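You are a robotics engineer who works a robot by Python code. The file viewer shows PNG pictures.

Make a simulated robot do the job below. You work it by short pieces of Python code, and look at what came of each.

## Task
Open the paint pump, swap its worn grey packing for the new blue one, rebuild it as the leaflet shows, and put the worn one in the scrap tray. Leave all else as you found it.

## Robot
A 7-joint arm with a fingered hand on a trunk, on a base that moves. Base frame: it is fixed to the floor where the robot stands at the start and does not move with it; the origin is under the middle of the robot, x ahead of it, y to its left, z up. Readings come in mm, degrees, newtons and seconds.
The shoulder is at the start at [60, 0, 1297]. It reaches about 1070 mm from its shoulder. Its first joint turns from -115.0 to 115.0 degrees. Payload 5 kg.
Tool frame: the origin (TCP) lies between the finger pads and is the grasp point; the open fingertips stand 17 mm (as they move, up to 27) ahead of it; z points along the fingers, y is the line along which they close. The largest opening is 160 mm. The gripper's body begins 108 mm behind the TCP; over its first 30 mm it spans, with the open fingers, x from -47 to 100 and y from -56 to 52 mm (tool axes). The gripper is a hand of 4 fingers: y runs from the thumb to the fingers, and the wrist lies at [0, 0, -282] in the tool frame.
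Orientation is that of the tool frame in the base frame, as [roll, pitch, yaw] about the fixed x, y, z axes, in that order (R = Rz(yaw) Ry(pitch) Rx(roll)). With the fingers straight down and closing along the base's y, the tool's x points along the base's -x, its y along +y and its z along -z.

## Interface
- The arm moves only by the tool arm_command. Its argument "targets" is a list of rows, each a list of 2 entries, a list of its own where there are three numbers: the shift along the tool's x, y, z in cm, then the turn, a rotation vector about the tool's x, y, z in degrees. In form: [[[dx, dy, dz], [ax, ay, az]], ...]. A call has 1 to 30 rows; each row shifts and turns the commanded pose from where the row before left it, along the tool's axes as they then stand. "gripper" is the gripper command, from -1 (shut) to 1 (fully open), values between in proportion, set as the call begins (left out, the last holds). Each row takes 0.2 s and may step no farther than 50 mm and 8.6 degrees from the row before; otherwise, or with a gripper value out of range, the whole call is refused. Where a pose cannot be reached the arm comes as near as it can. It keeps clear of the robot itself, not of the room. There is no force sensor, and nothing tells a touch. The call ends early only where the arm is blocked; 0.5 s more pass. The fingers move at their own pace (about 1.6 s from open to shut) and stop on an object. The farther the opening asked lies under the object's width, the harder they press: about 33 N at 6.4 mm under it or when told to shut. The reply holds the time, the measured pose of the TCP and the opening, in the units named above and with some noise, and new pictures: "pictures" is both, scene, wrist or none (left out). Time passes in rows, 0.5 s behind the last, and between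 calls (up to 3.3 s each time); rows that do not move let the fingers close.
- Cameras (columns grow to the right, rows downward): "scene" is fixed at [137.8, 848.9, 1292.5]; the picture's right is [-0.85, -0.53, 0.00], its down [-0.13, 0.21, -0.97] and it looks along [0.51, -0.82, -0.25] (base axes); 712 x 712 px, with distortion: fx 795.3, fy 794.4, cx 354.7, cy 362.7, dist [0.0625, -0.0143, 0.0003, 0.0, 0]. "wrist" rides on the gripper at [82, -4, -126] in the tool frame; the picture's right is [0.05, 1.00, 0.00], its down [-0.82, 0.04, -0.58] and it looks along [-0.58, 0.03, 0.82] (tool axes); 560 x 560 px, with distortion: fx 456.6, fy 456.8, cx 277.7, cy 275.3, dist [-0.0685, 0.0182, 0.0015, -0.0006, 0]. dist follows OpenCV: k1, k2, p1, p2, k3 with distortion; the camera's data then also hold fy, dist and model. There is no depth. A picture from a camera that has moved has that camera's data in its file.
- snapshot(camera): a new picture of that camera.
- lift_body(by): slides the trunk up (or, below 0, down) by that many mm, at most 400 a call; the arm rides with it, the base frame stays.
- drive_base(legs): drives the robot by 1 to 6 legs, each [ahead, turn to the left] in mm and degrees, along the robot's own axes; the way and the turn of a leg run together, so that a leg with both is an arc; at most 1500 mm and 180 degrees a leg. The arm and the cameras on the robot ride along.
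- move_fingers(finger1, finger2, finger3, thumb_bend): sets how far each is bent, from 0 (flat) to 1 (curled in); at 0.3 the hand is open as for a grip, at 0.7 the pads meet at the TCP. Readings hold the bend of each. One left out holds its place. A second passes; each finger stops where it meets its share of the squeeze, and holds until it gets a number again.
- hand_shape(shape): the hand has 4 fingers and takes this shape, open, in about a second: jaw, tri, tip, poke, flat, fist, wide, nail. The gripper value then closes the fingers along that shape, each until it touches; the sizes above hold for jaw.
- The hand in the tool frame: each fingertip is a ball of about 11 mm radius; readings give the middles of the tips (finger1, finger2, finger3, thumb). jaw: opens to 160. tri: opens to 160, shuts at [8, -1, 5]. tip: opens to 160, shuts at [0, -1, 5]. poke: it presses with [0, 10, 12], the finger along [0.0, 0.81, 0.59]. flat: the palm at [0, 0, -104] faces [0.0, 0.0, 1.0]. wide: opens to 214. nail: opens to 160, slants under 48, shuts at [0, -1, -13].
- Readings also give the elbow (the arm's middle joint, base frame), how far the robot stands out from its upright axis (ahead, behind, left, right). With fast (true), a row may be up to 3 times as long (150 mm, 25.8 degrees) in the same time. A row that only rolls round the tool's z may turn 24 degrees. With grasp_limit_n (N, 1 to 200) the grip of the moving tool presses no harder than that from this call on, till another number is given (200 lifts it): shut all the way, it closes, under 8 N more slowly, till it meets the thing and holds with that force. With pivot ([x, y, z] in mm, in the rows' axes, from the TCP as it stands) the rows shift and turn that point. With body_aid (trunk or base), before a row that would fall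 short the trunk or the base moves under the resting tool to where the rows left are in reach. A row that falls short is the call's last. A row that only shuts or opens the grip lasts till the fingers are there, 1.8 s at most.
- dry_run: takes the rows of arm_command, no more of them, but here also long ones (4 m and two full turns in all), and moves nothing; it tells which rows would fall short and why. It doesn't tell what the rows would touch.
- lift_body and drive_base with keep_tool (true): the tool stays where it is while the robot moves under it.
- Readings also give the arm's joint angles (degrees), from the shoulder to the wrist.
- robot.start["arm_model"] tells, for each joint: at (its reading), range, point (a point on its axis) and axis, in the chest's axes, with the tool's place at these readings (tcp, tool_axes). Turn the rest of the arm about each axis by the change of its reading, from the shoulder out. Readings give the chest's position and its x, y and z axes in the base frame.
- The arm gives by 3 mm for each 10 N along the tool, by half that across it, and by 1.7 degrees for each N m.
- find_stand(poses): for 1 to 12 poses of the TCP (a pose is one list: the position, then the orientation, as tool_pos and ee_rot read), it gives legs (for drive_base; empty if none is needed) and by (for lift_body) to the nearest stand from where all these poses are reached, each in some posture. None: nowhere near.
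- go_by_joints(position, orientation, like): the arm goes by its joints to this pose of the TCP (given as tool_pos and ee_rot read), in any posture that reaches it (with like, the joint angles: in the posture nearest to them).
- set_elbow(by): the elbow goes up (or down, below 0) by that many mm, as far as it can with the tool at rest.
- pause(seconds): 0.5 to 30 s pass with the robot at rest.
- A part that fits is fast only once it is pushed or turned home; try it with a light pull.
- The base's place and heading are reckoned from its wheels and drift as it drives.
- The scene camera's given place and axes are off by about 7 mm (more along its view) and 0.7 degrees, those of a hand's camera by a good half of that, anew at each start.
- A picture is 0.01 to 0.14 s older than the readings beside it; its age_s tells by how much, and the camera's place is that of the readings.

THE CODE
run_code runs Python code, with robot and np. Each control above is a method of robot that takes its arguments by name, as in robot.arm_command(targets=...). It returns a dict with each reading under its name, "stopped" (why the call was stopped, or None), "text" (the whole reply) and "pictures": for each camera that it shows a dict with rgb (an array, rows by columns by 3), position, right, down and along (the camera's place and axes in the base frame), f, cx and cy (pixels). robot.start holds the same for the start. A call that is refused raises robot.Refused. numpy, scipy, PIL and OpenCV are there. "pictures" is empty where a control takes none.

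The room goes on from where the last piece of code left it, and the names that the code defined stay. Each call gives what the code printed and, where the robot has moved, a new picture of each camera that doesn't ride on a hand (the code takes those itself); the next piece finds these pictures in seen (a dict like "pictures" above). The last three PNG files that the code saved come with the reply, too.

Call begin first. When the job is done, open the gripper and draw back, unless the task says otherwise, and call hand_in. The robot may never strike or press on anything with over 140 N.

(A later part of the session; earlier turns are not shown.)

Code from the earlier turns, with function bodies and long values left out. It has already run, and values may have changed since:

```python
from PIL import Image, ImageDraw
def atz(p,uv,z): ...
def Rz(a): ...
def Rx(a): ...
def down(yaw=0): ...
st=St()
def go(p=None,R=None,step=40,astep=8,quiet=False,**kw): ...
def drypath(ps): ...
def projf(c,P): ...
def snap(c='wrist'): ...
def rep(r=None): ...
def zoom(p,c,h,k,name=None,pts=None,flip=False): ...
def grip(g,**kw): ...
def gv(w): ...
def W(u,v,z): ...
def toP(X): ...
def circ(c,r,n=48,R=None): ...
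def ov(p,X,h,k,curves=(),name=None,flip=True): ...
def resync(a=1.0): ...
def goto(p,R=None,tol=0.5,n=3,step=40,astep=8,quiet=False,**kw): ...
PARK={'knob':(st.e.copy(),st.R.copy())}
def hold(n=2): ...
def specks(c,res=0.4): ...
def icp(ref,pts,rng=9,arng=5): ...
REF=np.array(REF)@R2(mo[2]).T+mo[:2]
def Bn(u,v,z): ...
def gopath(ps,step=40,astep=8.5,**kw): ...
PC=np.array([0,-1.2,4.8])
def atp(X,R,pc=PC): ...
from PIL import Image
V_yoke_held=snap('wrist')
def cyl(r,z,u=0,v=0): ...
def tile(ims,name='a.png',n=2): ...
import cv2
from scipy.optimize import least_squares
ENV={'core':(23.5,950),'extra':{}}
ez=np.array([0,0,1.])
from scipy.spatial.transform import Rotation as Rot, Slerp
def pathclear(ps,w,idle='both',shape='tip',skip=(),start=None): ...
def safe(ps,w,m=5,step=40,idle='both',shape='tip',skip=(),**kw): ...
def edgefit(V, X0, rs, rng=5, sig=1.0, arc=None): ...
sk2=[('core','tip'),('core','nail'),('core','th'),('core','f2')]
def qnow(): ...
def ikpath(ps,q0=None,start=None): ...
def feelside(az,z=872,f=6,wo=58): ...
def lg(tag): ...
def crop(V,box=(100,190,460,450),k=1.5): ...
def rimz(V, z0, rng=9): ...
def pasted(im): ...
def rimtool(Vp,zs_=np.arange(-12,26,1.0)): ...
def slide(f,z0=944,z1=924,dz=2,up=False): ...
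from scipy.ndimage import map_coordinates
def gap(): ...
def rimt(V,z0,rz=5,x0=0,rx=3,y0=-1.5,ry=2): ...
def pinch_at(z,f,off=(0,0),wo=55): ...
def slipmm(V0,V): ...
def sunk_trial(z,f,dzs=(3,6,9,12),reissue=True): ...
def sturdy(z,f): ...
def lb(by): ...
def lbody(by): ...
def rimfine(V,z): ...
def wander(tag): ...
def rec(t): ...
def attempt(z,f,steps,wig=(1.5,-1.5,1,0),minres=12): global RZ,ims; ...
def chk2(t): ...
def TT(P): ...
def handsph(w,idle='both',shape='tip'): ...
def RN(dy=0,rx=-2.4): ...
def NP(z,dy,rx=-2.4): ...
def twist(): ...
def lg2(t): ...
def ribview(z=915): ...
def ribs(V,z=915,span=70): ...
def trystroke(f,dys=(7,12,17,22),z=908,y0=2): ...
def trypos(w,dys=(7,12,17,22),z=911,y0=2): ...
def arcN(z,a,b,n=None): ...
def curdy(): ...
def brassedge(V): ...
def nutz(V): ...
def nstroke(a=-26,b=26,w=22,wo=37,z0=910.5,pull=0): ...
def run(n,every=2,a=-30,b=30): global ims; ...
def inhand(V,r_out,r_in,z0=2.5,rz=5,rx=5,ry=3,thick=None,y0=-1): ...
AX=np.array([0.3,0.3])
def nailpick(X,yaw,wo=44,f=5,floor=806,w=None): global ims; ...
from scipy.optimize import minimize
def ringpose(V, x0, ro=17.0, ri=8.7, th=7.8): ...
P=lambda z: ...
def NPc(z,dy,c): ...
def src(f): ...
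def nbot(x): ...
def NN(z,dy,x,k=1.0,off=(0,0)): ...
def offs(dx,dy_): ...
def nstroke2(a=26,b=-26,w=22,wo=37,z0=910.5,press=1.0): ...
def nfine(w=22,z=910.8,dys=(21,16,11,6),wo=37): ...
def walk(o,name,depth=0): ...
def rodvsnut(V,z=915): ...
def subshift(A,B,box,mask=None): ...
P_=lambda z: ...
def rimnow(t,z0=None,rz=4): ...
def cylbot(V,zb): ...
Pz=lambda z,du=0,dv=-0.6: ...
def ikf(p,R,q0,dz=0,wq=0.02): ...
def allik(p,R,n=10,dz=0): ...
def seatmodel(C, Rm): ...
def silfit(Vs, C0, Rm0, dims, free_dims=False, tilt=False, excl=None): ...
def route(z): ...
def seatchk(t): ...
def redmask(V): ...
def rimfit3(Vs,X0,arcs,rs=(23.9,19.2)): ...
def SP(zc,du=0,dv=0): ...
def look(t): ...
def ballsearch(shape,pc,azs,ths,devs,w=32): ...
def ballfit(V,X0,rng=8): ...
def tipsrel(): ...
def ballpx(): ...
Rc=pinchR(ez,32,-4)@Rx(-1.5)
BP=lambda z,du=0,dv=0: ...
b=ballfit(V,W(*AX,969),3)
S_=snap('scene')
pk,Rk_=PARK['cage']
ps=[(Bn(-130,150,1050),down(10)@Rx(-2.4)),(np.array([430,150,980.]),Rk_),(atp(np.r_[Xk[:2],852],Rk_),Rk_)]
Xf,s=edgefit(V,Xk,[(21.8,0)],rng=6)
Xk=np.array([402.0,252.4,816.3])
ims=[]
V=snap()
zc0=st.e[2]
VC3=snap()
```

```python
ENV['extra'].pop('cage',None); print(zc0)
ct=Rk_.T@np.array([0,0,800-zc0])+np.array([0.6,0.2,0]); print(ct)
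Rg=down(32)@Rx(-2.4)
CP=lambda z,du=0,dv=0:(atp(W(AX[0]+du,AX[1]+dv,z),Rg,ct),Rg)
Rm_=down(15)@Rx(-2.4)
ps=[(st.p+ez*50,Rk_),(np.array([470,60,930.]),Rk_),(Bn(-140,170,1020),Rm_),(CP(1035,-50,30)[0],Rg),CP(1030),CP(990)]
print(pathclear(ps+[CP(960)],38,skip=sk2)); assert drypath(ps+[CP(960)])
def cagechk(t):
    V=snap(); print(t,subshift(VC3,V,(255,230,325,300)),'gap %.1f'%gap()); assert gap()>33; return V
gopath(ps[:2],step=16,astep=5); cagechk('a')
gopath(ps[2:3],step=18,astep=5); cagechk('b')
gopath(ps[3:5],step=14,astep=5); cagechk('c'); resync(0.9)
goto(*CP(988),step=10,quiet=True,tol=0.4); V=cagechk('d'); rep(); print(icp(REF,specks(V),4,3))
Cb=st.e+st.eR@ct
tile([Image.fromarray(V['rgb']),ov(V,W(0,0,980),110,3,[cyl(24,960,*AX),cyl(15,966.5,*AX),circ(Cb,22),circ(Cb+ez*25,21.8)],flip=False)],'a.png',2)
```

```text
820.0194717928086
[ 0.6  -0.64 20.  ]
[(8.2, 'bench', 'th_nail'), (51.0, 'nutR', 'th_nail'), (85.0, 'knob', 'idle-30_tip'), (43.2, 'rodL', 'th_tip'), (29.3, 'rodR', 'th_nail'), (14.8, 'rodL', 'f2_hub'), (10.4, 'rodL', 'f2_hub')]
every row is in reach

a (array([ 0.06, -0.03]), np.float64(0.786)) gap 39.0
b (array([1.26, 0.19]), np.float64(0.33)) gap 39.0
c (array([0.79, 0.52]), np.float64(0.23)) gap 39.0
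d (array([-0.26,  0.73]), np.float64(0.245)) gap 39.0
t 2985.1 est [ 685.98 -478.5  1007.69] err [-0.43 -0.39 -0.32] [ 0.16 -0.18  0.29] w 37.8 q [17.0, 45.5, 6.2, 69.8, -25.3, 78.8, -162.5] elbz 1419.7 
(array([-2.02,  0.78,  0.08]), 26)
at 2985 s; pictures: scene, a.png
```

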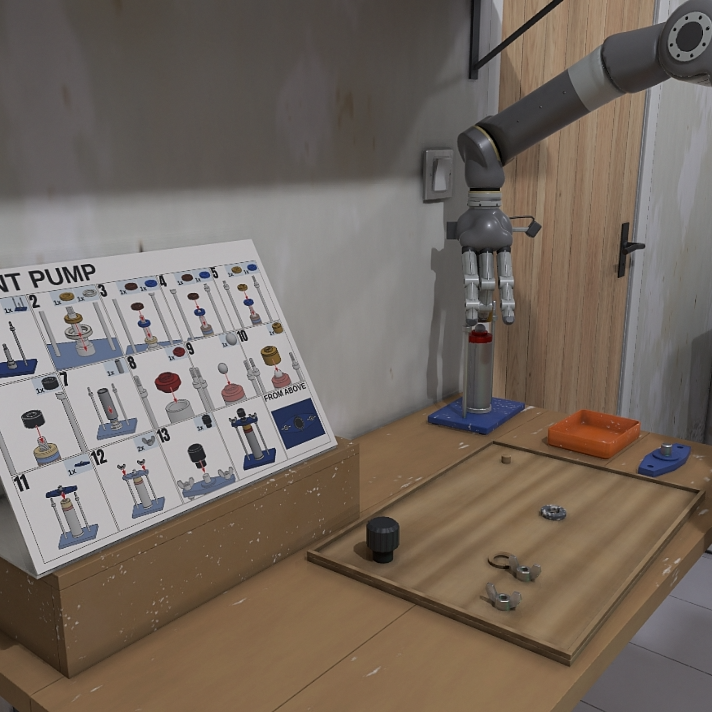

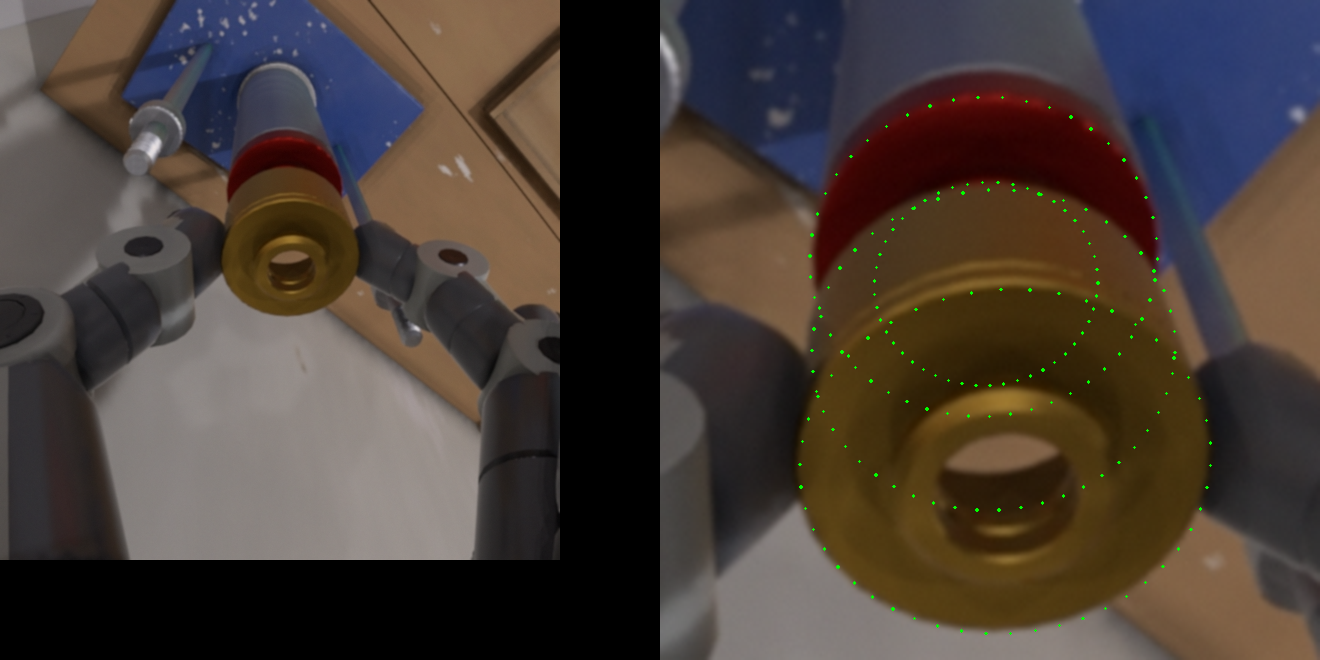

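```python
ims=[]; du,dv=-0.2,0.3
goto(*CP(972,du,dv),step=5,quiet=True,tol=0.35); off=st.p-CP(972,du,dv)[0]; print(np.round(toP(st.e+st.eR@ct),1))
for z in (968,965,962.5,960.5,959,957.8):
    go(CP(z,du,dv)[0]+off,Rg,step=3,quiet=True); lg2('z%.1f'%z); print('    bottom',np.round(toP(st.e+st.eR@ct),1)); ims.append(crop(snap(),(190,130,390,330),2.4))
    if (st.e-st.p)[2]>1.5: break
S_=snap('scene'); ims.append(zoom(S_,projf(S_,W(0,0,965)[None])[0],26,9))
tile(ims,'a.png',4)
```

```text
[  0.7   0.9 972.1]
z968.0   t2988.3 w37.8 g39.0 c-0.4 e-p [0.4 0.4 1.4] twist 0.26
    bottom [ -0.4   0.8 966.6]
z965.0   t2988.8 w37.8 g39.0 c-0.4 e-p [-0.8  0.3  0.8] twist 0.34
    bottom [  0.6   1.4 964.2]
z962.5   t2989.4 w37.8 g39.0 c-0.4 e-p [-0.6  1.   0.2] twist 0.32
    bottom [  0.1   1.8 962.3]
z960.5   t2990.1 w37.8 g39.0 c-0.4 e-p [-0.5  1.1 -0.8] twist 0.26
    bottom [ -0.    1.9 961.3]
z959.0   t2990.5 w37.7 g39.0 c-0.4 e-p [-0.3  1.4 -1.4] twist 0.29
    bottom [ -0.3   2.  960.4]
z957.8   t2991.0 w37.8 g39.0 c-0.4 e-p [-0.7  0.6 -3.2] twist 0.28
    bottom [  0.5   1.5 961. ]
at 2991 s; pictures: scene, a.png
```

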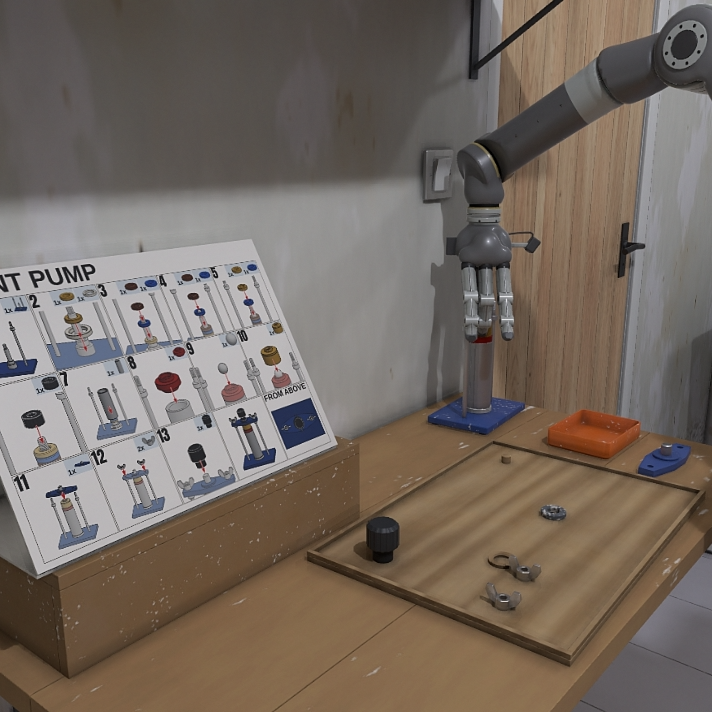

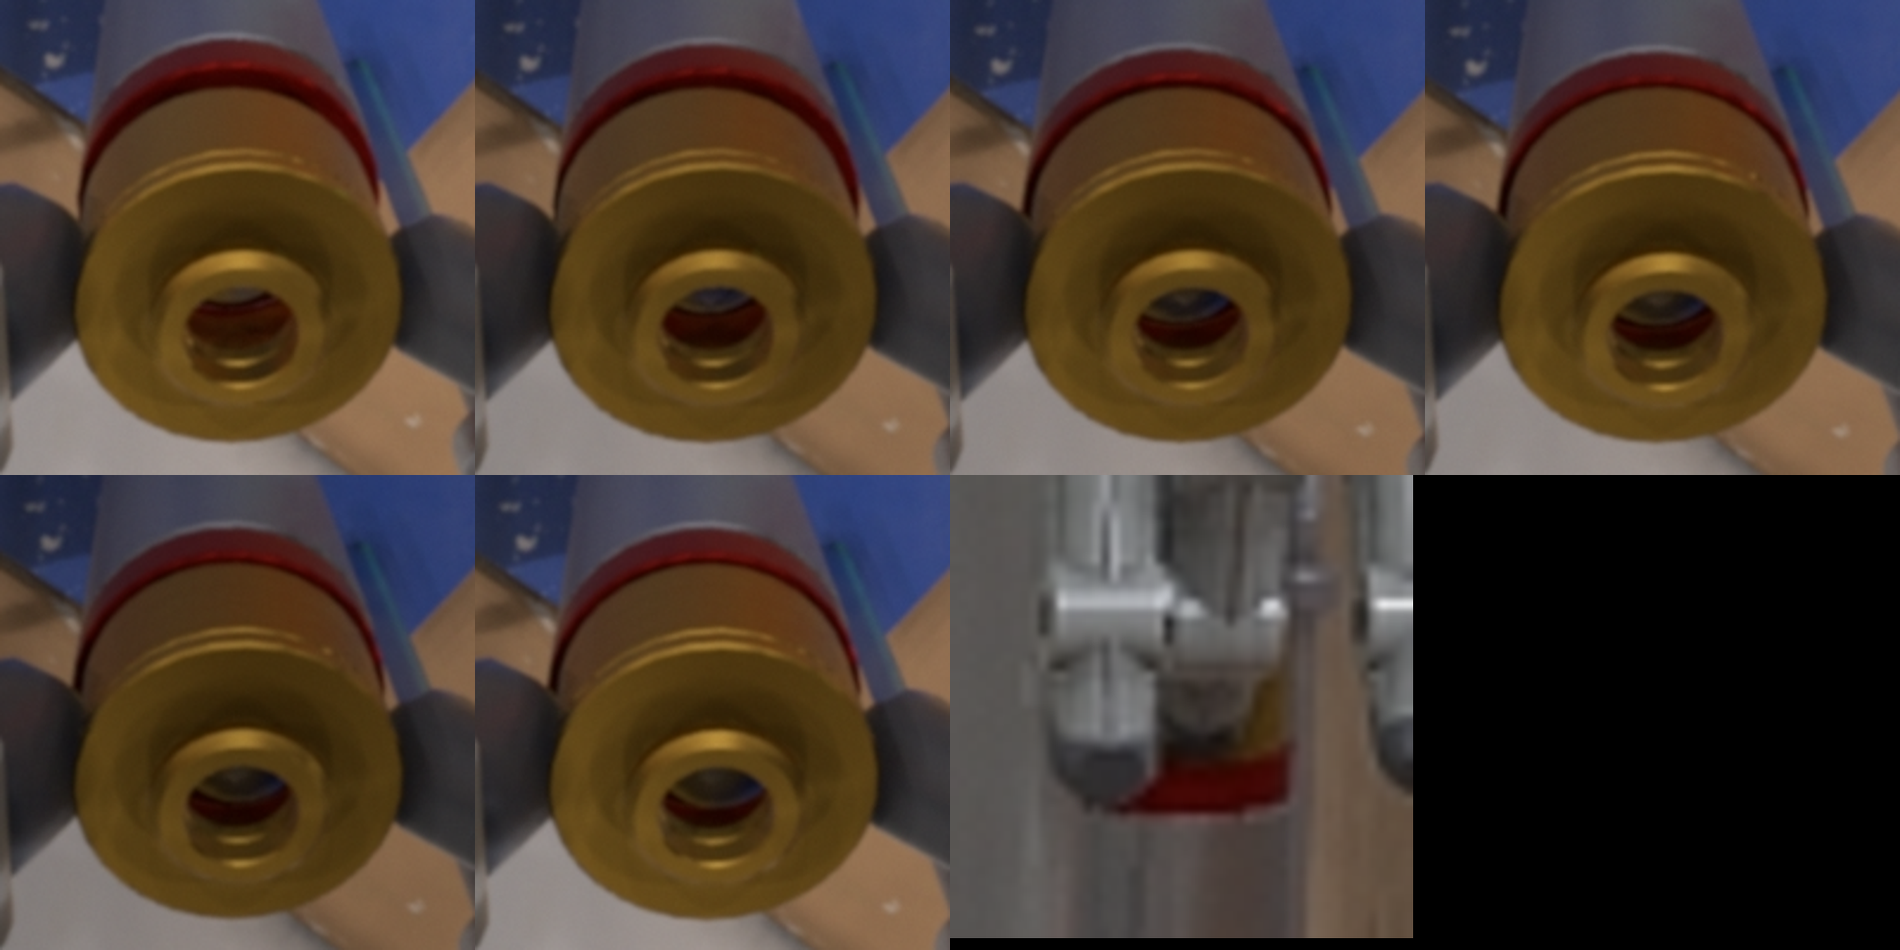

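```python
ims=[]
go(st.p+ez*2.3,Rg,quiet=True)
for w in (46,52,58): grip(gv(w)); lg2('w%d'%w)
ENV['core']=(24,991)
V=snap(); ims.append(crop(V,(190,130,390,330),2.4))
go(st.p+ez*35,Rg,step=8,quiet=True); hold(1); V=snap()
Xt,s=edgefit(V,W(*AX,985.5),[(21.8,0)],rng=3,arc=(-50,120)); print(toP(Xt), icp(REF,specks(V),4,3))
ims.append(ov(V,W(0,0,975),80,3,[cyl(24,960,*AX),cyl(22,960,*AX),cyl(21.8,985.5,*AX),cyl(10.5,991,*AX)],flip=False))
go(st.p+ez*45,Rg,step=15,quiet=True)
S_=snap('scene'); ims.append(zoom(S_,projf(S_,W(0,0,965)[None])[0],26,9))
tile(ims,'a.png',3)
```

```text
w46      t2993.0 w45.2 g45.9 c-0.4 e-p [-0.4  0.9 -0.1] twist 0.29
w52      t2993.6 w50.7 g52.1 c0.2 e-p [-0.4  0.9 -0.1] twist 0.29
w58      t2994.2 w56.6 g58.5 c-0.1 e-p [-0.4  0.9 -0.1] twist 0.29
[ -0.2    0.38 985.5 ] (array([-1.67,  1.01,  0.  ]), 26)
at 2997 s; pictures: scene, a.png
```

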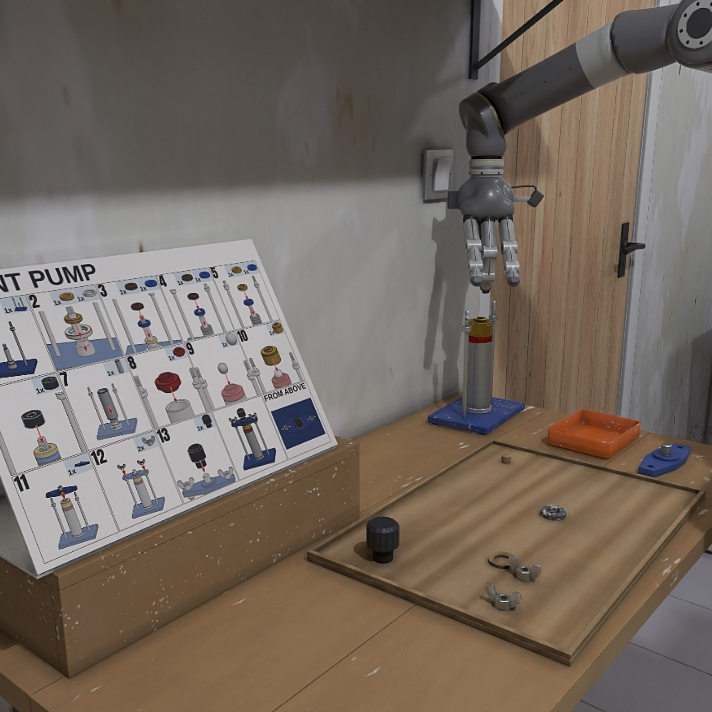

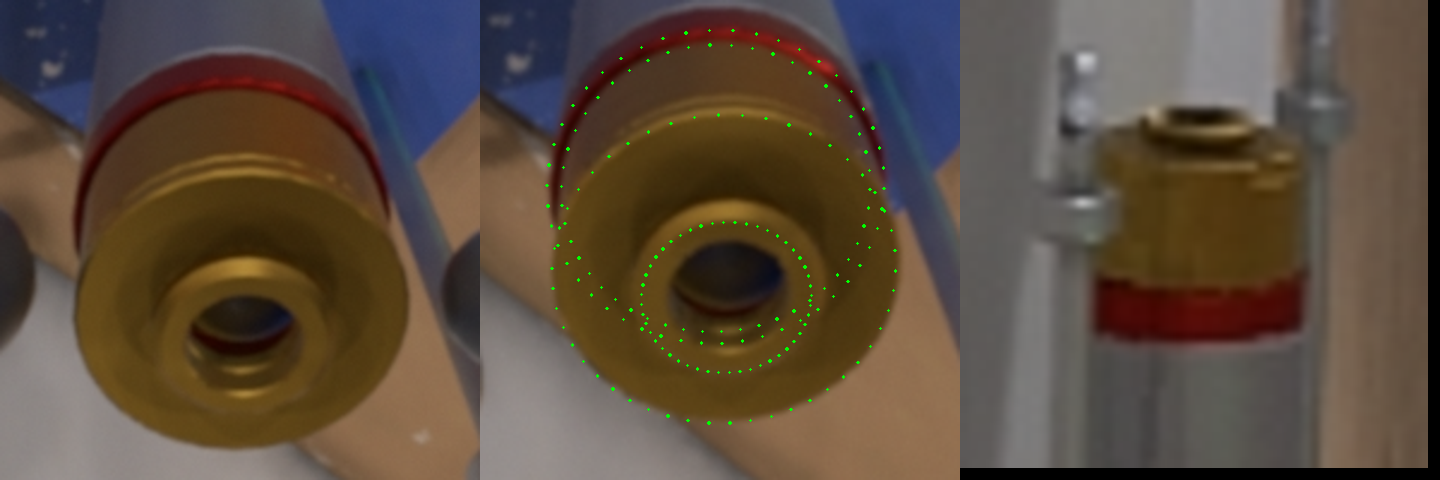

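```python
py,Ry_=PARK['yoke']; print(py, np.degrees(np.arctan2(-Ry_[1,0],-Ry_[0,0])))
ps=[(W(-120,20,1050),down(10)@Rx(-4)),(np.array([380,-427,980.]),Ry_),(py+ez*45,Ry_)]
ikpath(ps+[(py,Ry_)]); go(*ps[0],quiet=True); grip(gv(44),grasp_limit_n=200); safe(ps[1:],44,m=5); resync(1.0); goto(*ps[-1],quiet=True); VY1=snap(); rep()
Image.fromarray(VY1['rgb']).resize((1120,1120),Image.BICUBIC).save('a.png')
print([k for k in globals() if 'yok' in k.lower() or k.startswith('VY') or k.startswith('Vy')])
```

```text
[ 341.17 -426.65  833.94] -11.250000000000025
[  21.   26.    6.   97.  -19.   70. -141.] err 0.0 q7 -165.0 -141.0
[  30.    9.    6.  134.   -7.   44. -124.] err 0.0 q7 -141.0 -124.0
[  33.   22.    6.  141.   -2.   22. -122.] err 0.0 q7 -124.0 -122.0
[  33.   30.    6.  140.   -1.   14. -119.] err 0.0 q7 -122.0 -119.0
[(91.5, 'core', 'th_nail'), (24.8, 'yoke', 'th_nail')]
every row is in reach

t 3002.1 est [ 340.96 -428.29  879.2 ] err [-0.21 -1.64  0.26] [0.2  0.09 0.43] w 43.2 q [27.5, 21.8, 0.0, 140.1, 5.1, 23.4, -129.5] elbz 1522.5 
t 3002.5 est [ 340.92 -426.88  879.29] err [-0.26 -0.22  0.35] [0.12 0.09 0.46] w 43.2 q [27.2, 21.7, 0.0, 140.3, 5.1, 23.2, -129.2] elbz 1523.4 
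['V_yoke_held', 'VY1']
at 3003 s; pictures: scene, a.png
```

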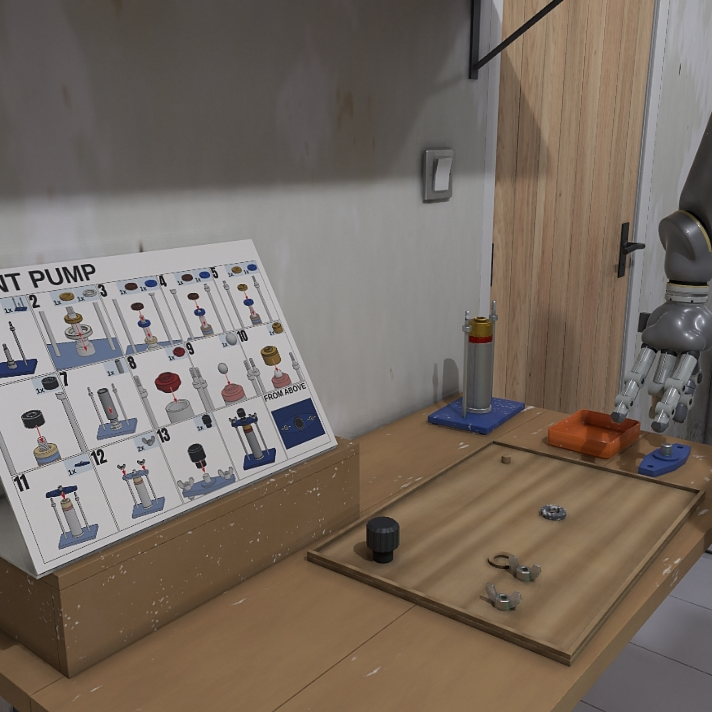

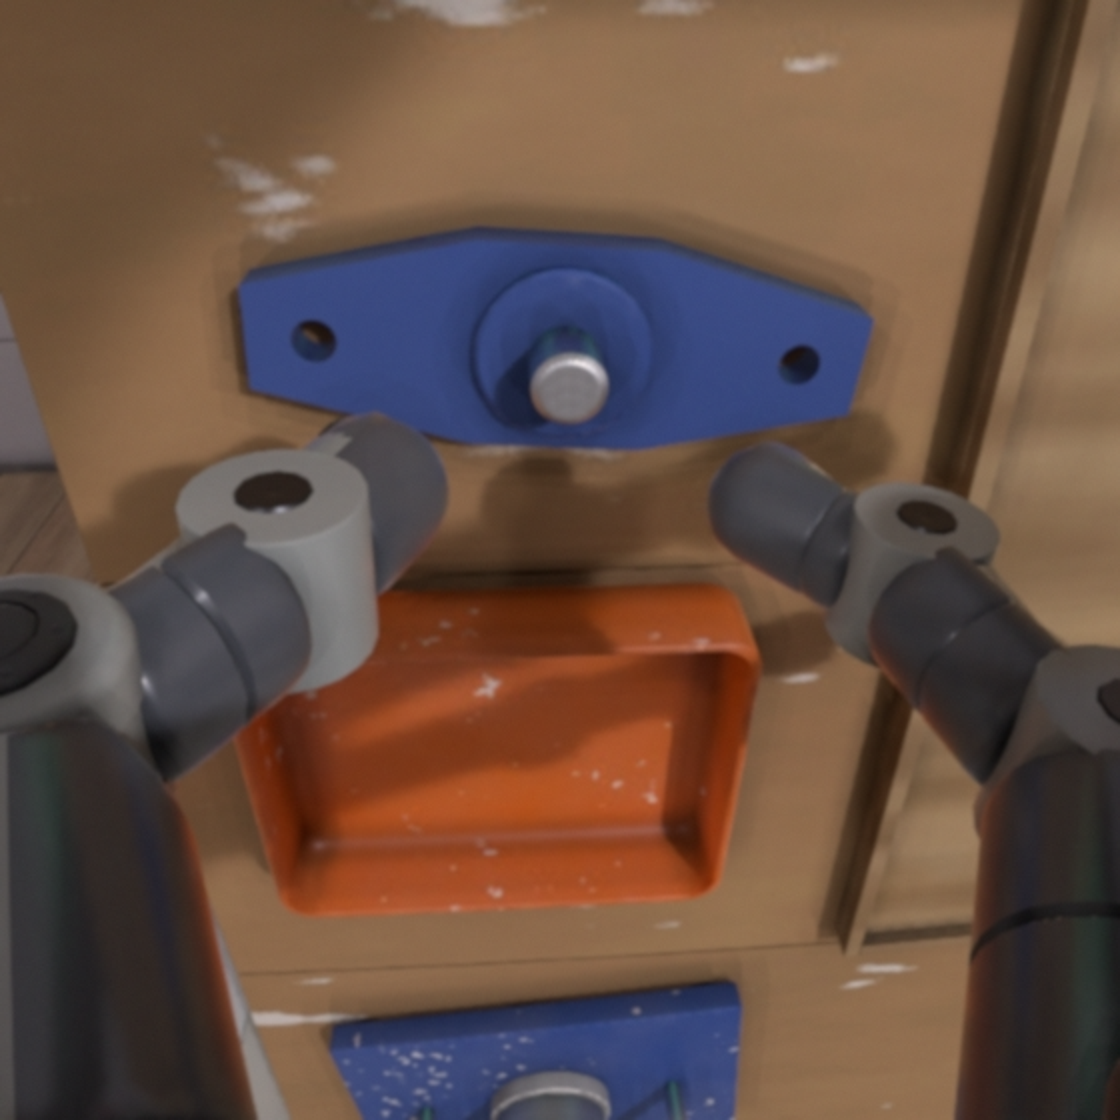

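```python
def holepx(V,q0,r):
    g=cv2.GaussianBlur(V['rgb'].astype(np.float32),(0,0),0.7); t=np.radians(np.arange(0,360,8))
    def sc(x):
        f=lambda k:np.stack([map_coordinates(g[...,c],[x[1]+np.sin(t)*(x[3]+k)+x[4]*np.cos(t),x[0]+np.cos(t)*(x[2]+k)],order=1) for c in range(3)],1)
        return -np.sqrt(np.linalg.norm(f(.9)-f(-.9),axis=1)).mean()
    c=min((sc((q0[0]+a,q0[1]+b,r,r*.9,0)),q0[0]+a,q0[1]+b,r,r*.9,0) for a in np.arange(-4,4.1,1) for b in np.arange(-4,4.1,1))
    s=minimize(sc,c[1:],method='Nelder-Mead',options=dict(initial_simplex=np.array(c[1:])+np.vstack([np.zeros(5),np.eye(5)*.7]))); return s.x
hA,hB=holepx(VY1,(156.5,170),10.5),holepx(VY1,(399.5,181.5),10.2); print(hA,hB)
for z in (810,812,814):
    A_,B_=atz(VY1,hA[:2],z),atz(VY1,hB[:2],z); print(z,(A_+B_)/2,np.linalg.norm(B_-A_),np.degrees(np.arctan2(-(B_-A_)[0],(B_-A_)[1])))
for z in (830,832,834): print(z,edgefit(VY1,np.array([342,-427,z]),[(7.9,0)],rng=4,arc=(-100,100)))
tile([Image.fromarray(V_yoke_held['rgb']),Image.fromarray(VY1['rgb'])],'a.png',2); print(V_yoke_held['est'],V_yoke_held['tips'])
```

```text
[156.32 170.07  11.14  10.21   1.16] [399.38 181.91   9.82   9.44  -1.34]
810 [ 341.49 -424.76  810.  ] 111.60488434700204 -12.337536384021677
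812 [ 340.65 -424.79  812.  ] 110.46103679600476 -12.337536384021657
814 [ 339.81 -424.82  814.  ] 109.3171892450075 -12.337536384021698
830 (array([ 341.2, -424.8,  830. ]), np.float32(6.674656))
832 (array([ 340.2, -424.9,  832. ]), np.float32(6.7778554))
834 (array([ 339.1, -424.9,  834. ]), np.float32(6.855415))
(array([ 341.17, -426.65,  833.94]), array([[-0.98,  0.19,  0.01],
       [ 0.19,  0.98,  0.06],
       [-0.  ,  0.06, -1.  ]])) [[30.1, 94.4, 5.7], [-0.2, 14.9, 6.4], [-29.7, 95.1, 4.5], [-0.4, -17.5, 3.5]]
at 3003 s; pictures: a.png
```

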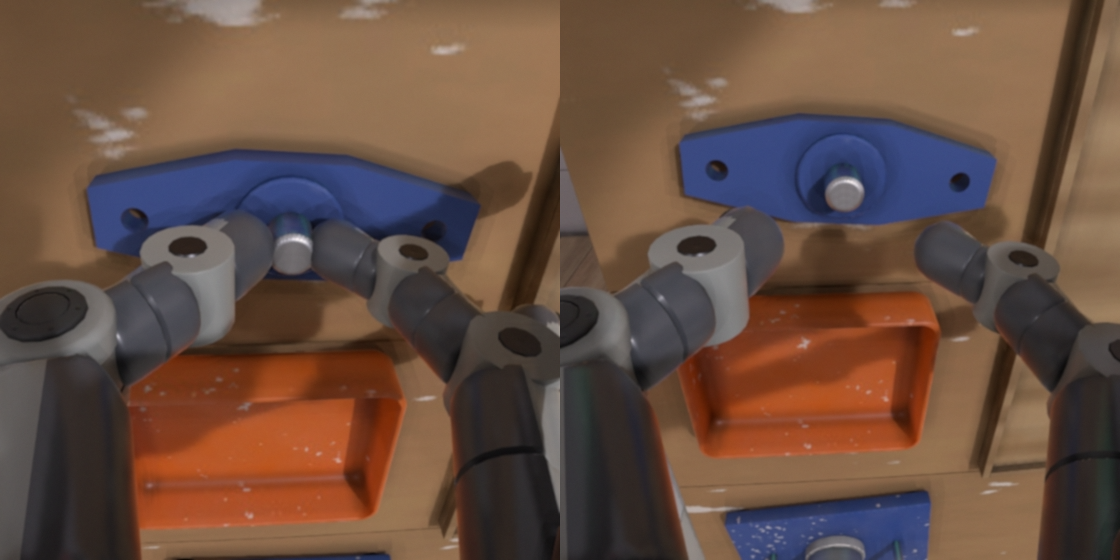

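```python
XY=np.array([340.6,-424.8,829.4]); Ry_=down(347.7)@Rx(-4); ims=[]
ENV['extra'].pop('yoke',None)
grip(gv(32)); hold(2)
goto(atp(XY+ez*10,Ry_),Ry_,step=12,quiet=True); goto(atp(XY,Ry_),Ry_,step=5,quiet=True,tol=0.35,n=4); lg2('at'); print(st.e+st.eR@PC-XY)
V=snap(); VY2=V; ims.append(crop(V,(70,130,500,320),2)); print(edgefit(V,np.r_[XY[:2],831],[(7.9,0)],rng=4,arc=(-100,100)))
hA=holepx(V,projf(V,np.array([[XY[0]-55*np.sin(np.radians(12.3)),XY[1]-55*np.cos(np.radians(12.3)),812.5]]))[0],13); print(hA,atz(V,hA[:2],812.5))
tile(ims,'a.png',1)
```

```text
at       t3008.6 w31.3 g32.8 c-0.9 e-p [ 0.9  0.6 -0.4] twist 0.52
[-0.7   0.81  0.4 ]
(array([ 341.5, -424.5,  831. ]), np.float32(7.4840527))
[127.23 220.91  13.01   8.89  -0.04] [ 327.59 -478.22  812.5 ]
at 3009 s; pictures: scene, a.png
```

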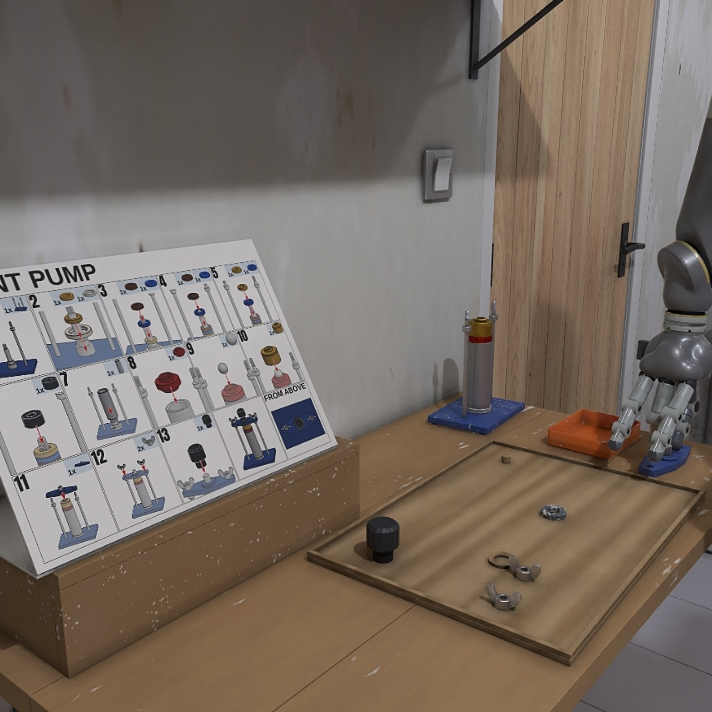

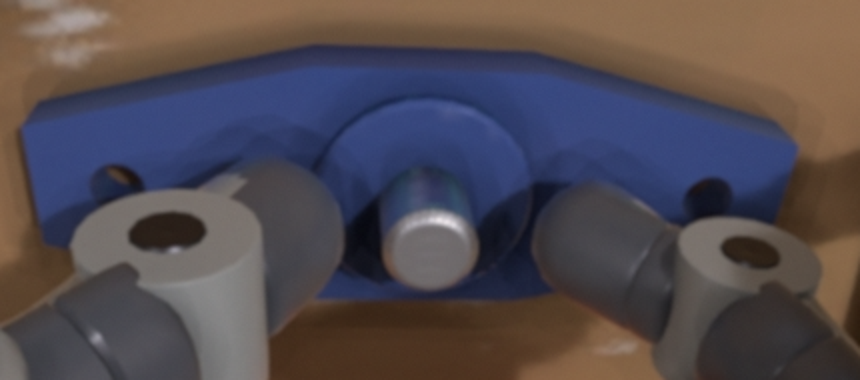

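```python
go(st.p+np.array([0.8,-0.8,-0.7]),Ry_,quiet=True); print(st.e+st.eR@PC-XY); ims=[]
grip(-1,grasp_limit_n=25); lg2('shut'); hold(2); lg2('hold'); print(st.last['fingertips']); VY3=snap(); ims.append(crop(VY3,(70,130,500,320),2))
go(st.p+ez*10,Ry_,step=4,quiet=True); lg2('up'); ims.append(crop(snap(),(70,130,500,320),2)); hold(6); lg2('hold'); VY4=snap(); ims.append(crop(VY4,(70,130,500,320),2)); print(st.last['fingertips'])
S_=snap('scene'); ims.append(crop(S_,(610,400,712,490),4.2))
tile(ims,'a.png',2)
```

```text
[ 0.37 -0.2  -0.59]
shut     t3010.4 w11.7 g12.2 c-1.7 e-p [ 0.  -0.4 -0.5] twist 0.44
hold     t3011.2 w11.6 g12.2 c-1.7 e-p [ 0.1 -0.5 -0.9] twist 0.50
[[29.9, 99.6, 3.5], [-0.5, 14.4, 6.5], [-29.5, 100.0, 1.7], [0.1, -19.8, 3.7]]
up       t3012.4 w11.2 g11.8 c-1.5 e-p [ 0.4 -0.1 -0. ] twist 0.38
hold     t3013.7 w11.2 g11.8 c-1.5 e-p [0.3 0.2 0.1] twist 0.51
[[29.3, 95.8, 3.8], [-0.5, 14.4, 6.5], [-29.3, 95.2, 4.7], [0.6, -19.4, 4.2]]
at 3014 s; pictures: scene, a.png
```

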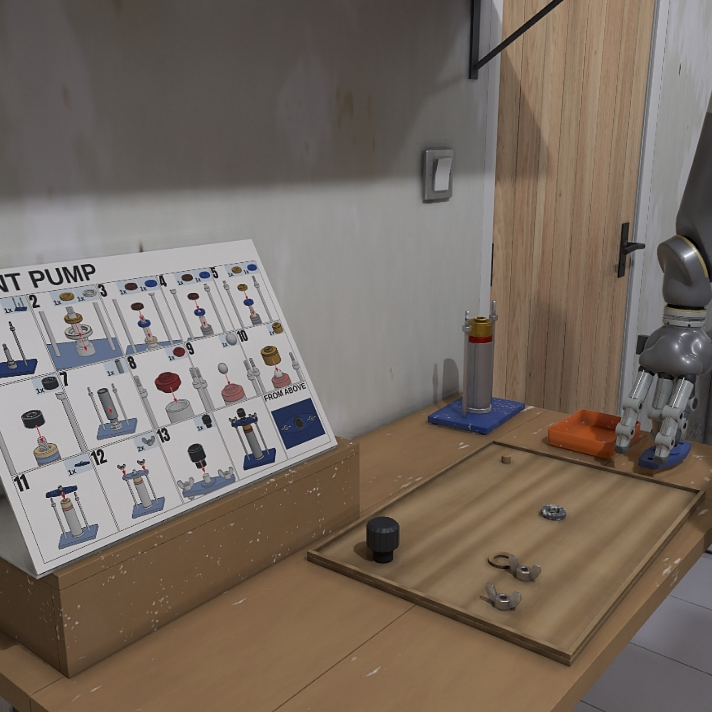

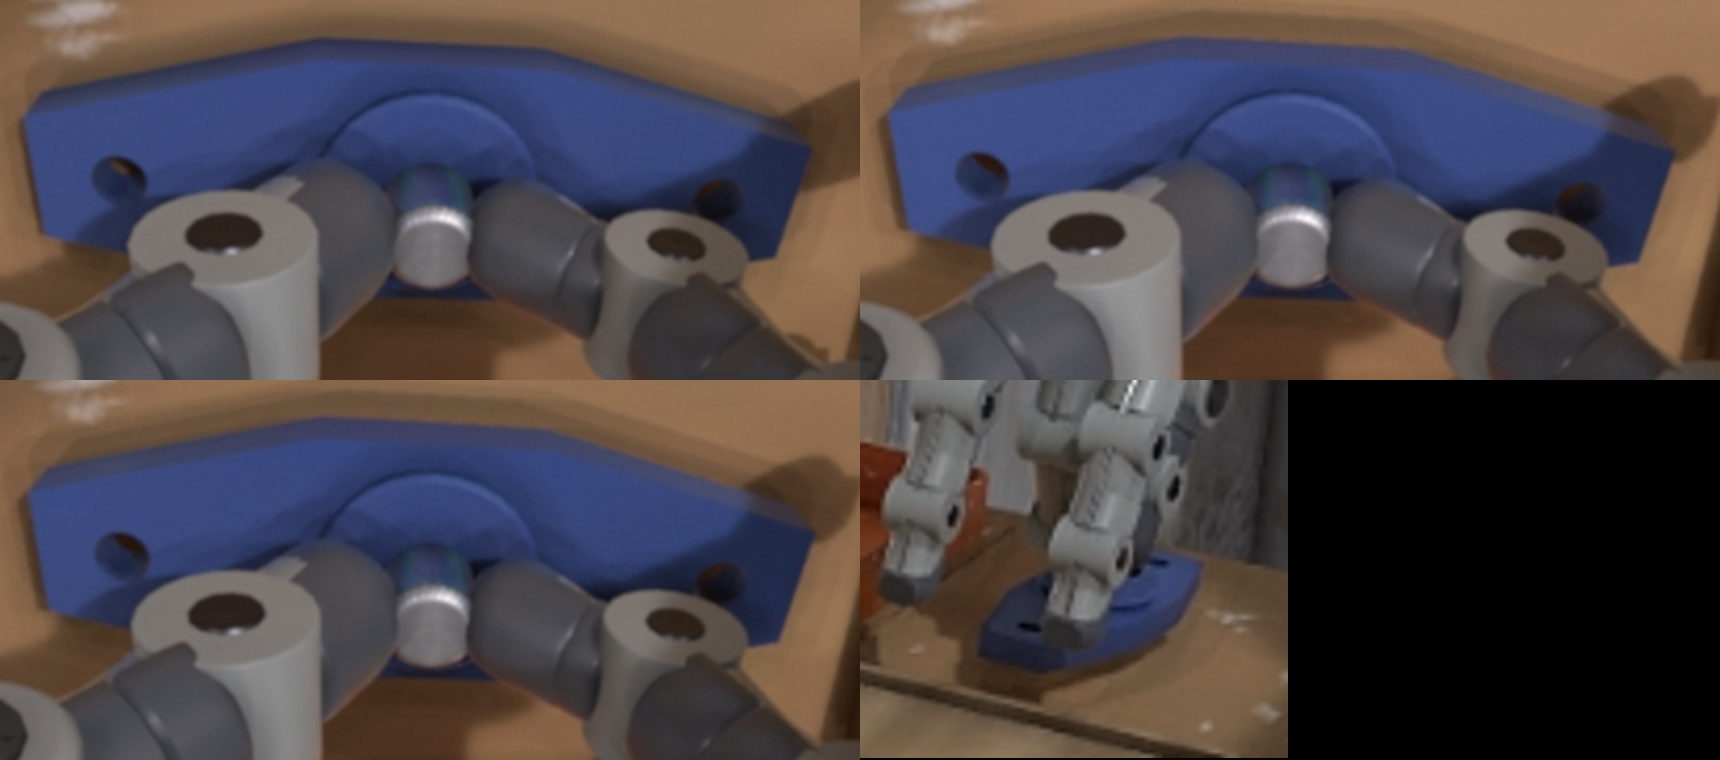

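```python
def yedges(d):
    L,a,m,b,t,rh,rb,hb=d; E=[]
    def sg(P,Q,f0=0.1,f1=0.9,n=14):
        P,Q=np.array(P,float),np.array(Q,float); s=np.linspace(f0,f1,n)[:,None]; E.append((P+(Q-P)*s,np.tile((Q-P)/np.linalg.norm(Q-P),(n,1))))
    def ar(c,r,a0,a1,n=14):
        t_=np.radians(np.linspace(a0,a1,n)); E.append((np.array(c)+np.c_[r*np.cos(t_),r*np.sin(t_),0*t_],np.c_[-np.sin(t_),np.cos(t_),0*t_]))
    # yoke frame: x away from the camera, y along the yoke, z up, origin on the top face
    for s in (1,-1):
        sg((-b,s*m,-t),(-a,s*L,-t)); sg((-a,s*L,0),(a,s*L,0),0.1,0.8); ar((0,s*55,0),rh,100,260)
    sg((-b,-m,-t),(-b,m,-t)); ar((0,0,hb),rb,125,235); sg((b,-m,0),(b,m,0),0.35,0.65,6)
    return np.vstack([e[0] for e in E]),np.vstack([e[1] for e in E])
def edgeres(V,P,T,g=None,rng=4):
    g=cv2.GaussianBlur(V['rgb'].astype(np.float32),(0,0),0.7)
    q=projf(V,P); tn=projf(V,P+T*.2)-q; nn=np.c_[tn[:,1],-tn[:,0]]; nn/=np.linalg.norm(nn,axis=1)[:,None]
    s=np.arange(-rng-1,rng+1.01,0.25); Q=q[:,None]+nn[:,None]*s[None,:,None]
    v=np.stack([map_coordinates(g[...,c],[Q[...,1],Q[...,0]],order=1) for c in range(3)],-1)
    gr=np.linalg.norm(v[:,8:]-v[:,:-8],axis=-1); ss=s[4:-4]; k=(gr*np.exp(-(ss/rng)**2*.5)).argmax(1)
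    w=np.clip(gr-0.75*gr[np.arange(len(k)),k][:,None],0,None)*(np.abs(ss[None]-ss[k][:,None])<1.6); o=(w*ss).sum(1)/np.maximum(w.sum(1),1e-6)
    return q+nn*o[:,None],nn,np.minimum(gr.max(1)/15,1)
def ypose(x,C0,R0): return C0+x[:3],R0@Rot.from_rotvec(x[3:6],degrees=True).as_matrix()
def yfit(Vs,C0,R0,d,free_d=False,pri=(.1,.1,.3,.2,.2,.05),it=4):
    x=np.zeros(14)
    for i in range(it):
        C,R=ypose(x,C0,R0); P,T=yedges(d+x[6:]); ob=[edgeres(V,C+P@R.T,T@R.T,rng=5 if i<2 else 2.5) for V in Vs]
        def res(x):
            C,R=ypose(x,C0,R0); P,T=yedges(d+x[6:])
            return np.r_[np.concatenate([((projf(V,C+P@R.T)-q)*nn).sum(1)*w for V,(q,nn,w) in zip(Vs,ob)]),x[:6]*pri,x[6:]*(0.2 if free_d else 100)]
        s=least_squares(res,x,loss='soft_l1',f_scale=0.4); x=s.x
    C,R=ypose(x,C0,R0); return C,R,d+x[6:],float(np.sqrt(np.mean(s.fun[:-14]**2)))
YD=np.array([69,13,22,27.5,12.5,4.8,20,2.5]); 
C,R,YD,e=yfit([VY1],np.array([340.6,-424.8,812.5]),Rz(-12.3),YD,True,pri=(.1,.1,30,30,30,.05),it=5); print(C,Rot.from_matrix(R).as_euler('xyz',degrees=True),YD,e)
def yov(V,C,R,k=2.5,box=(70,100,500,320),extra=()):
    P,T=yedges(YD); q=projf(V,np.vstack([C+P@R.T,*extra])); im=crop(V,box,k); d=ImageDraw.Draw(im)
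    for u,v in q: a,b=(u-box[0]+.5)*k,(v-box[1]+.5)*k; d.ellipse((a-1,b-1,a+1,b+1),fill=(0,255,0))
    return im
ims=[yov(VY1,C,R)]
C3,R3,_,e=yfit([VY3],C,R,YD); print('on bench, pinched',C3,Rot.from_matrix(R3).as_euler('xyz',degrees=True),e)
C4,R4,_,e=yfit([VY4],C3+VY4['est'][0]-VY3['est'][0],R3,YD); print('lifted',C4-VY4['est'][0]+VY3['est'][0],Rot.from_matrix(R4).as_euler('xyz',degrees=True),e)
ims+=[yov(VY3,C3,R3),yov(VY4,C4,R4)]; tile(ims,'a.png',1)
```

```text
[ 339.96 -424.69  812.5 ] [  0.     0.   -12.19] [70.11  7.91 -2.59 24.84 25.97  4.36 19.43  3.69] 0.49622530428609524
on bench, pinched [ 340.34 -425.88  813.72] [  1.13  -2.7  -12.43] 0.8424456846344819
lifted [ 340.4  -425.53  813.51] [  2.64  -2.31 -12.7 ] 0.7340451315552851
at 3014 s; pictures: a.png
```

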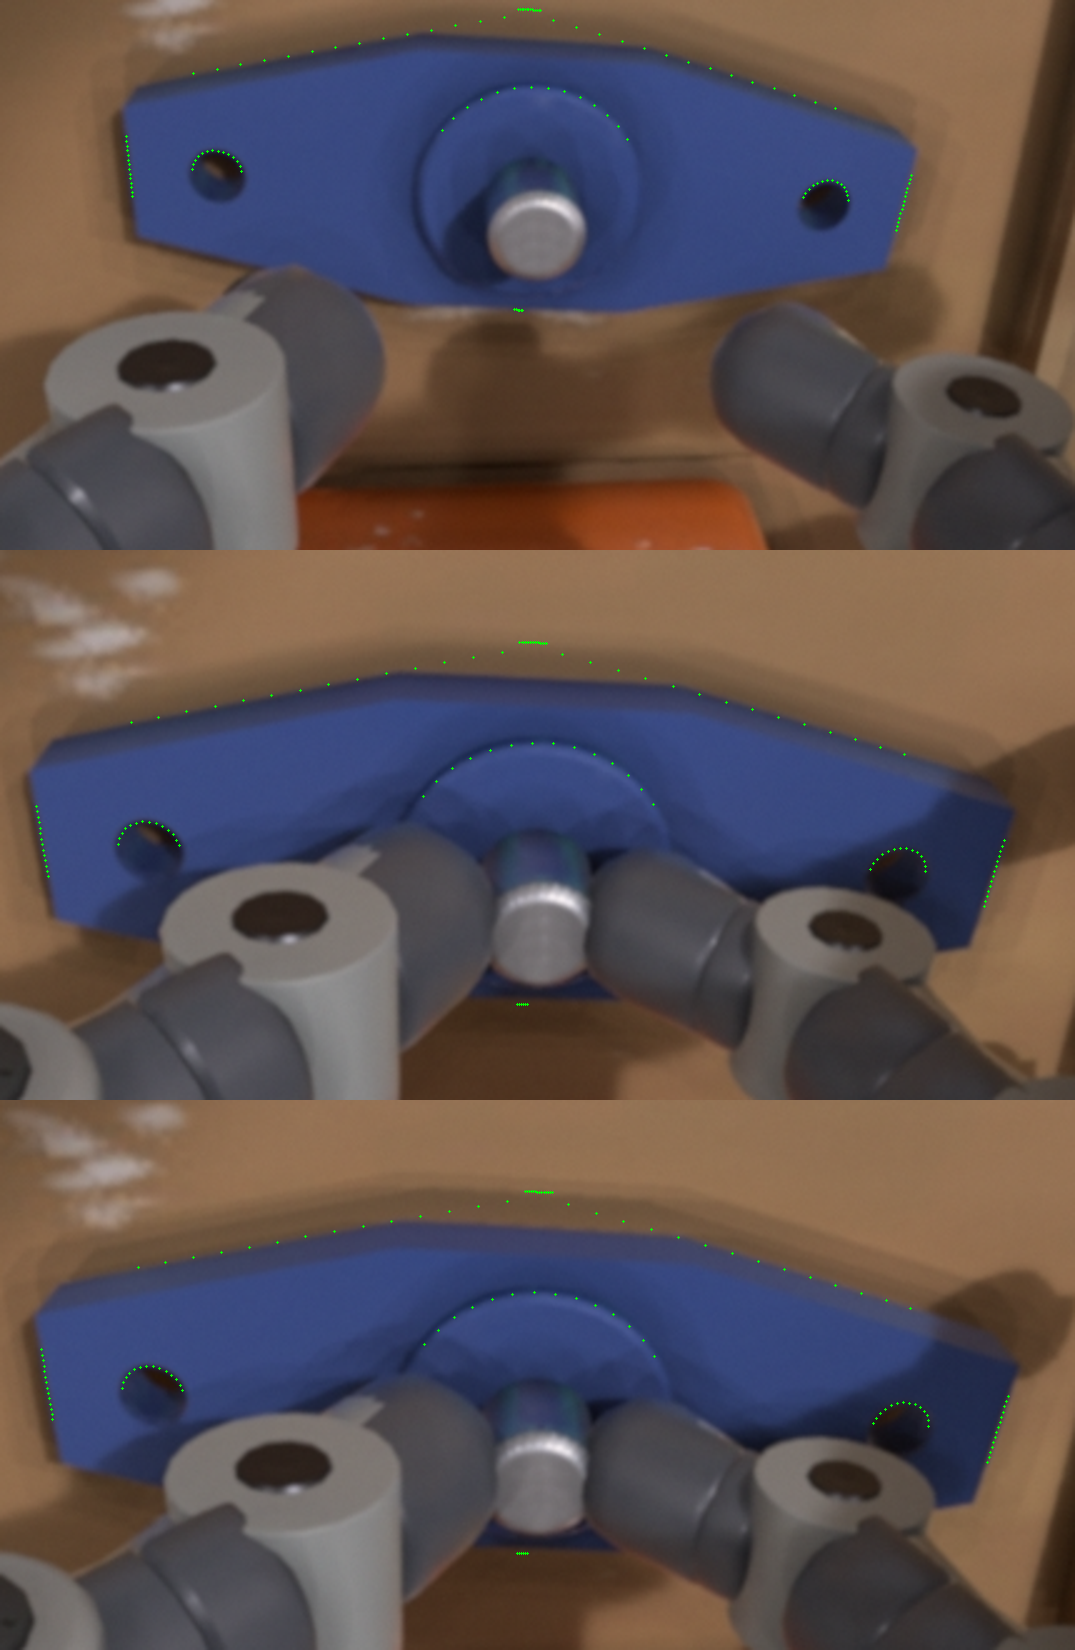

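```python
C0=np.array([340.5,-424.8,812.5]); Rr=Rz(-12.25)
for uv,z in [((239,287),812.5),((249,388),812.5),((873,319),812.5),((848,413),812.5),((463,443),812.5),((645,448),812.5),((478,228),800),((663,239),800),((250,270),800),((855,302),800)]:
    print(np.round(Rr.T@(atz(VY1,np.array(uv)/2-.25,z)-C0),1),end=' ')
YD=np.array([71,12,21.5,24,12.5,4.6,19.5,3.3])
def yfit(Vs,C0,R0,d,free_d=False,pri=(.1,.1,.3,.2,.2,.05),it=4,r0=4):
    x=np.zeros(14); wd=np.array([.3,.3,.5,.3,100,.3,.3,3]) if free_d else 100
    for i in range(it):
        C,R=ypose(x,C0,R0); P,T=yedges(d+x[6:]); ob=[edgeres(V,C+P@R.T,T@R.T,rng=r0 if i<2 else 2) for V in Vs]
        def res(x):
            C,R=ypose(x,C0,R0); P,T=yedges(d+x[6:])
            return np.r_[np.concatenate([((projf(V,C+P@R.T)-q)*nn).sum(1)*w for V,(q,nn,w) in zip(Vs,ob)]),x[:6]*pri,x[6:]*wd]
        s=least_squares(res,x,loss='soft_l1',f_scale=0.4); x=s.x
    C,R=ypose(x,C0,R0); return C,R,d+x[6:],float(np.sqrt(np.mean(s.fun[:-14]**2)))
C,R,YD,e=yfit([VY1],C0,Rr,YD,True,pri=(1,1,30,30,30,.05),it=5,r0=3); print('\n',C,Rot.from_matrix(R).as_euler('xyz',degrees=True),YD,e)
ims=[yov(VY1,C,R)]
C3,R3,_,e=yfit([VY3],C,R,YD); print('on bench, pinched',C3,Rot.from_matrix(R3).as_euler('xyz',degrees=True),e)
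C4,R4,_,e=yfit([VY4],C3+VY4['est'][0]-VY3['est'][0],R3,YD); print('lifted',C4-VY4['est'][0]+VY3['est'][0],Rot.from_matrix(R4).as_euler('xyz',degrees=True),e)
ims+=[yov(VY3,C3,R3),yov(VY4,C4,R4)]; tile(ims,'a.png',1)
```

```text
[-11.6 -69.9   0. ] [ 11.8 -70.2   0. ] [-11.9  69.8   0. ] [11.7 70.   0. ] [ 24.  -21.8   0. ] [23.5 21.8  0. ] [-23.1 -19.7 -12.5] [-23.1  21.8 -12.5] [-11.3 -70.3 -12.5] [-11.4  70.  -12.5] 
 [ 340.68 -424.87  812.5 ] [ -0.    -0.   -12.36] [70.12 11.81 20.44 23.76 12.5   4.87 19.95  3.28] 0.14868321171738605
on bench, pinched [ 340.83 -425.95  813.78] [  1.01  -0.83 -12.56] 0.22632238780660197
lifted [ 340.9  -425.59  813.57] [  2.52  -0.78 -12.78] 0.18382964419842923
at 3014 s; pictures: a.png
```

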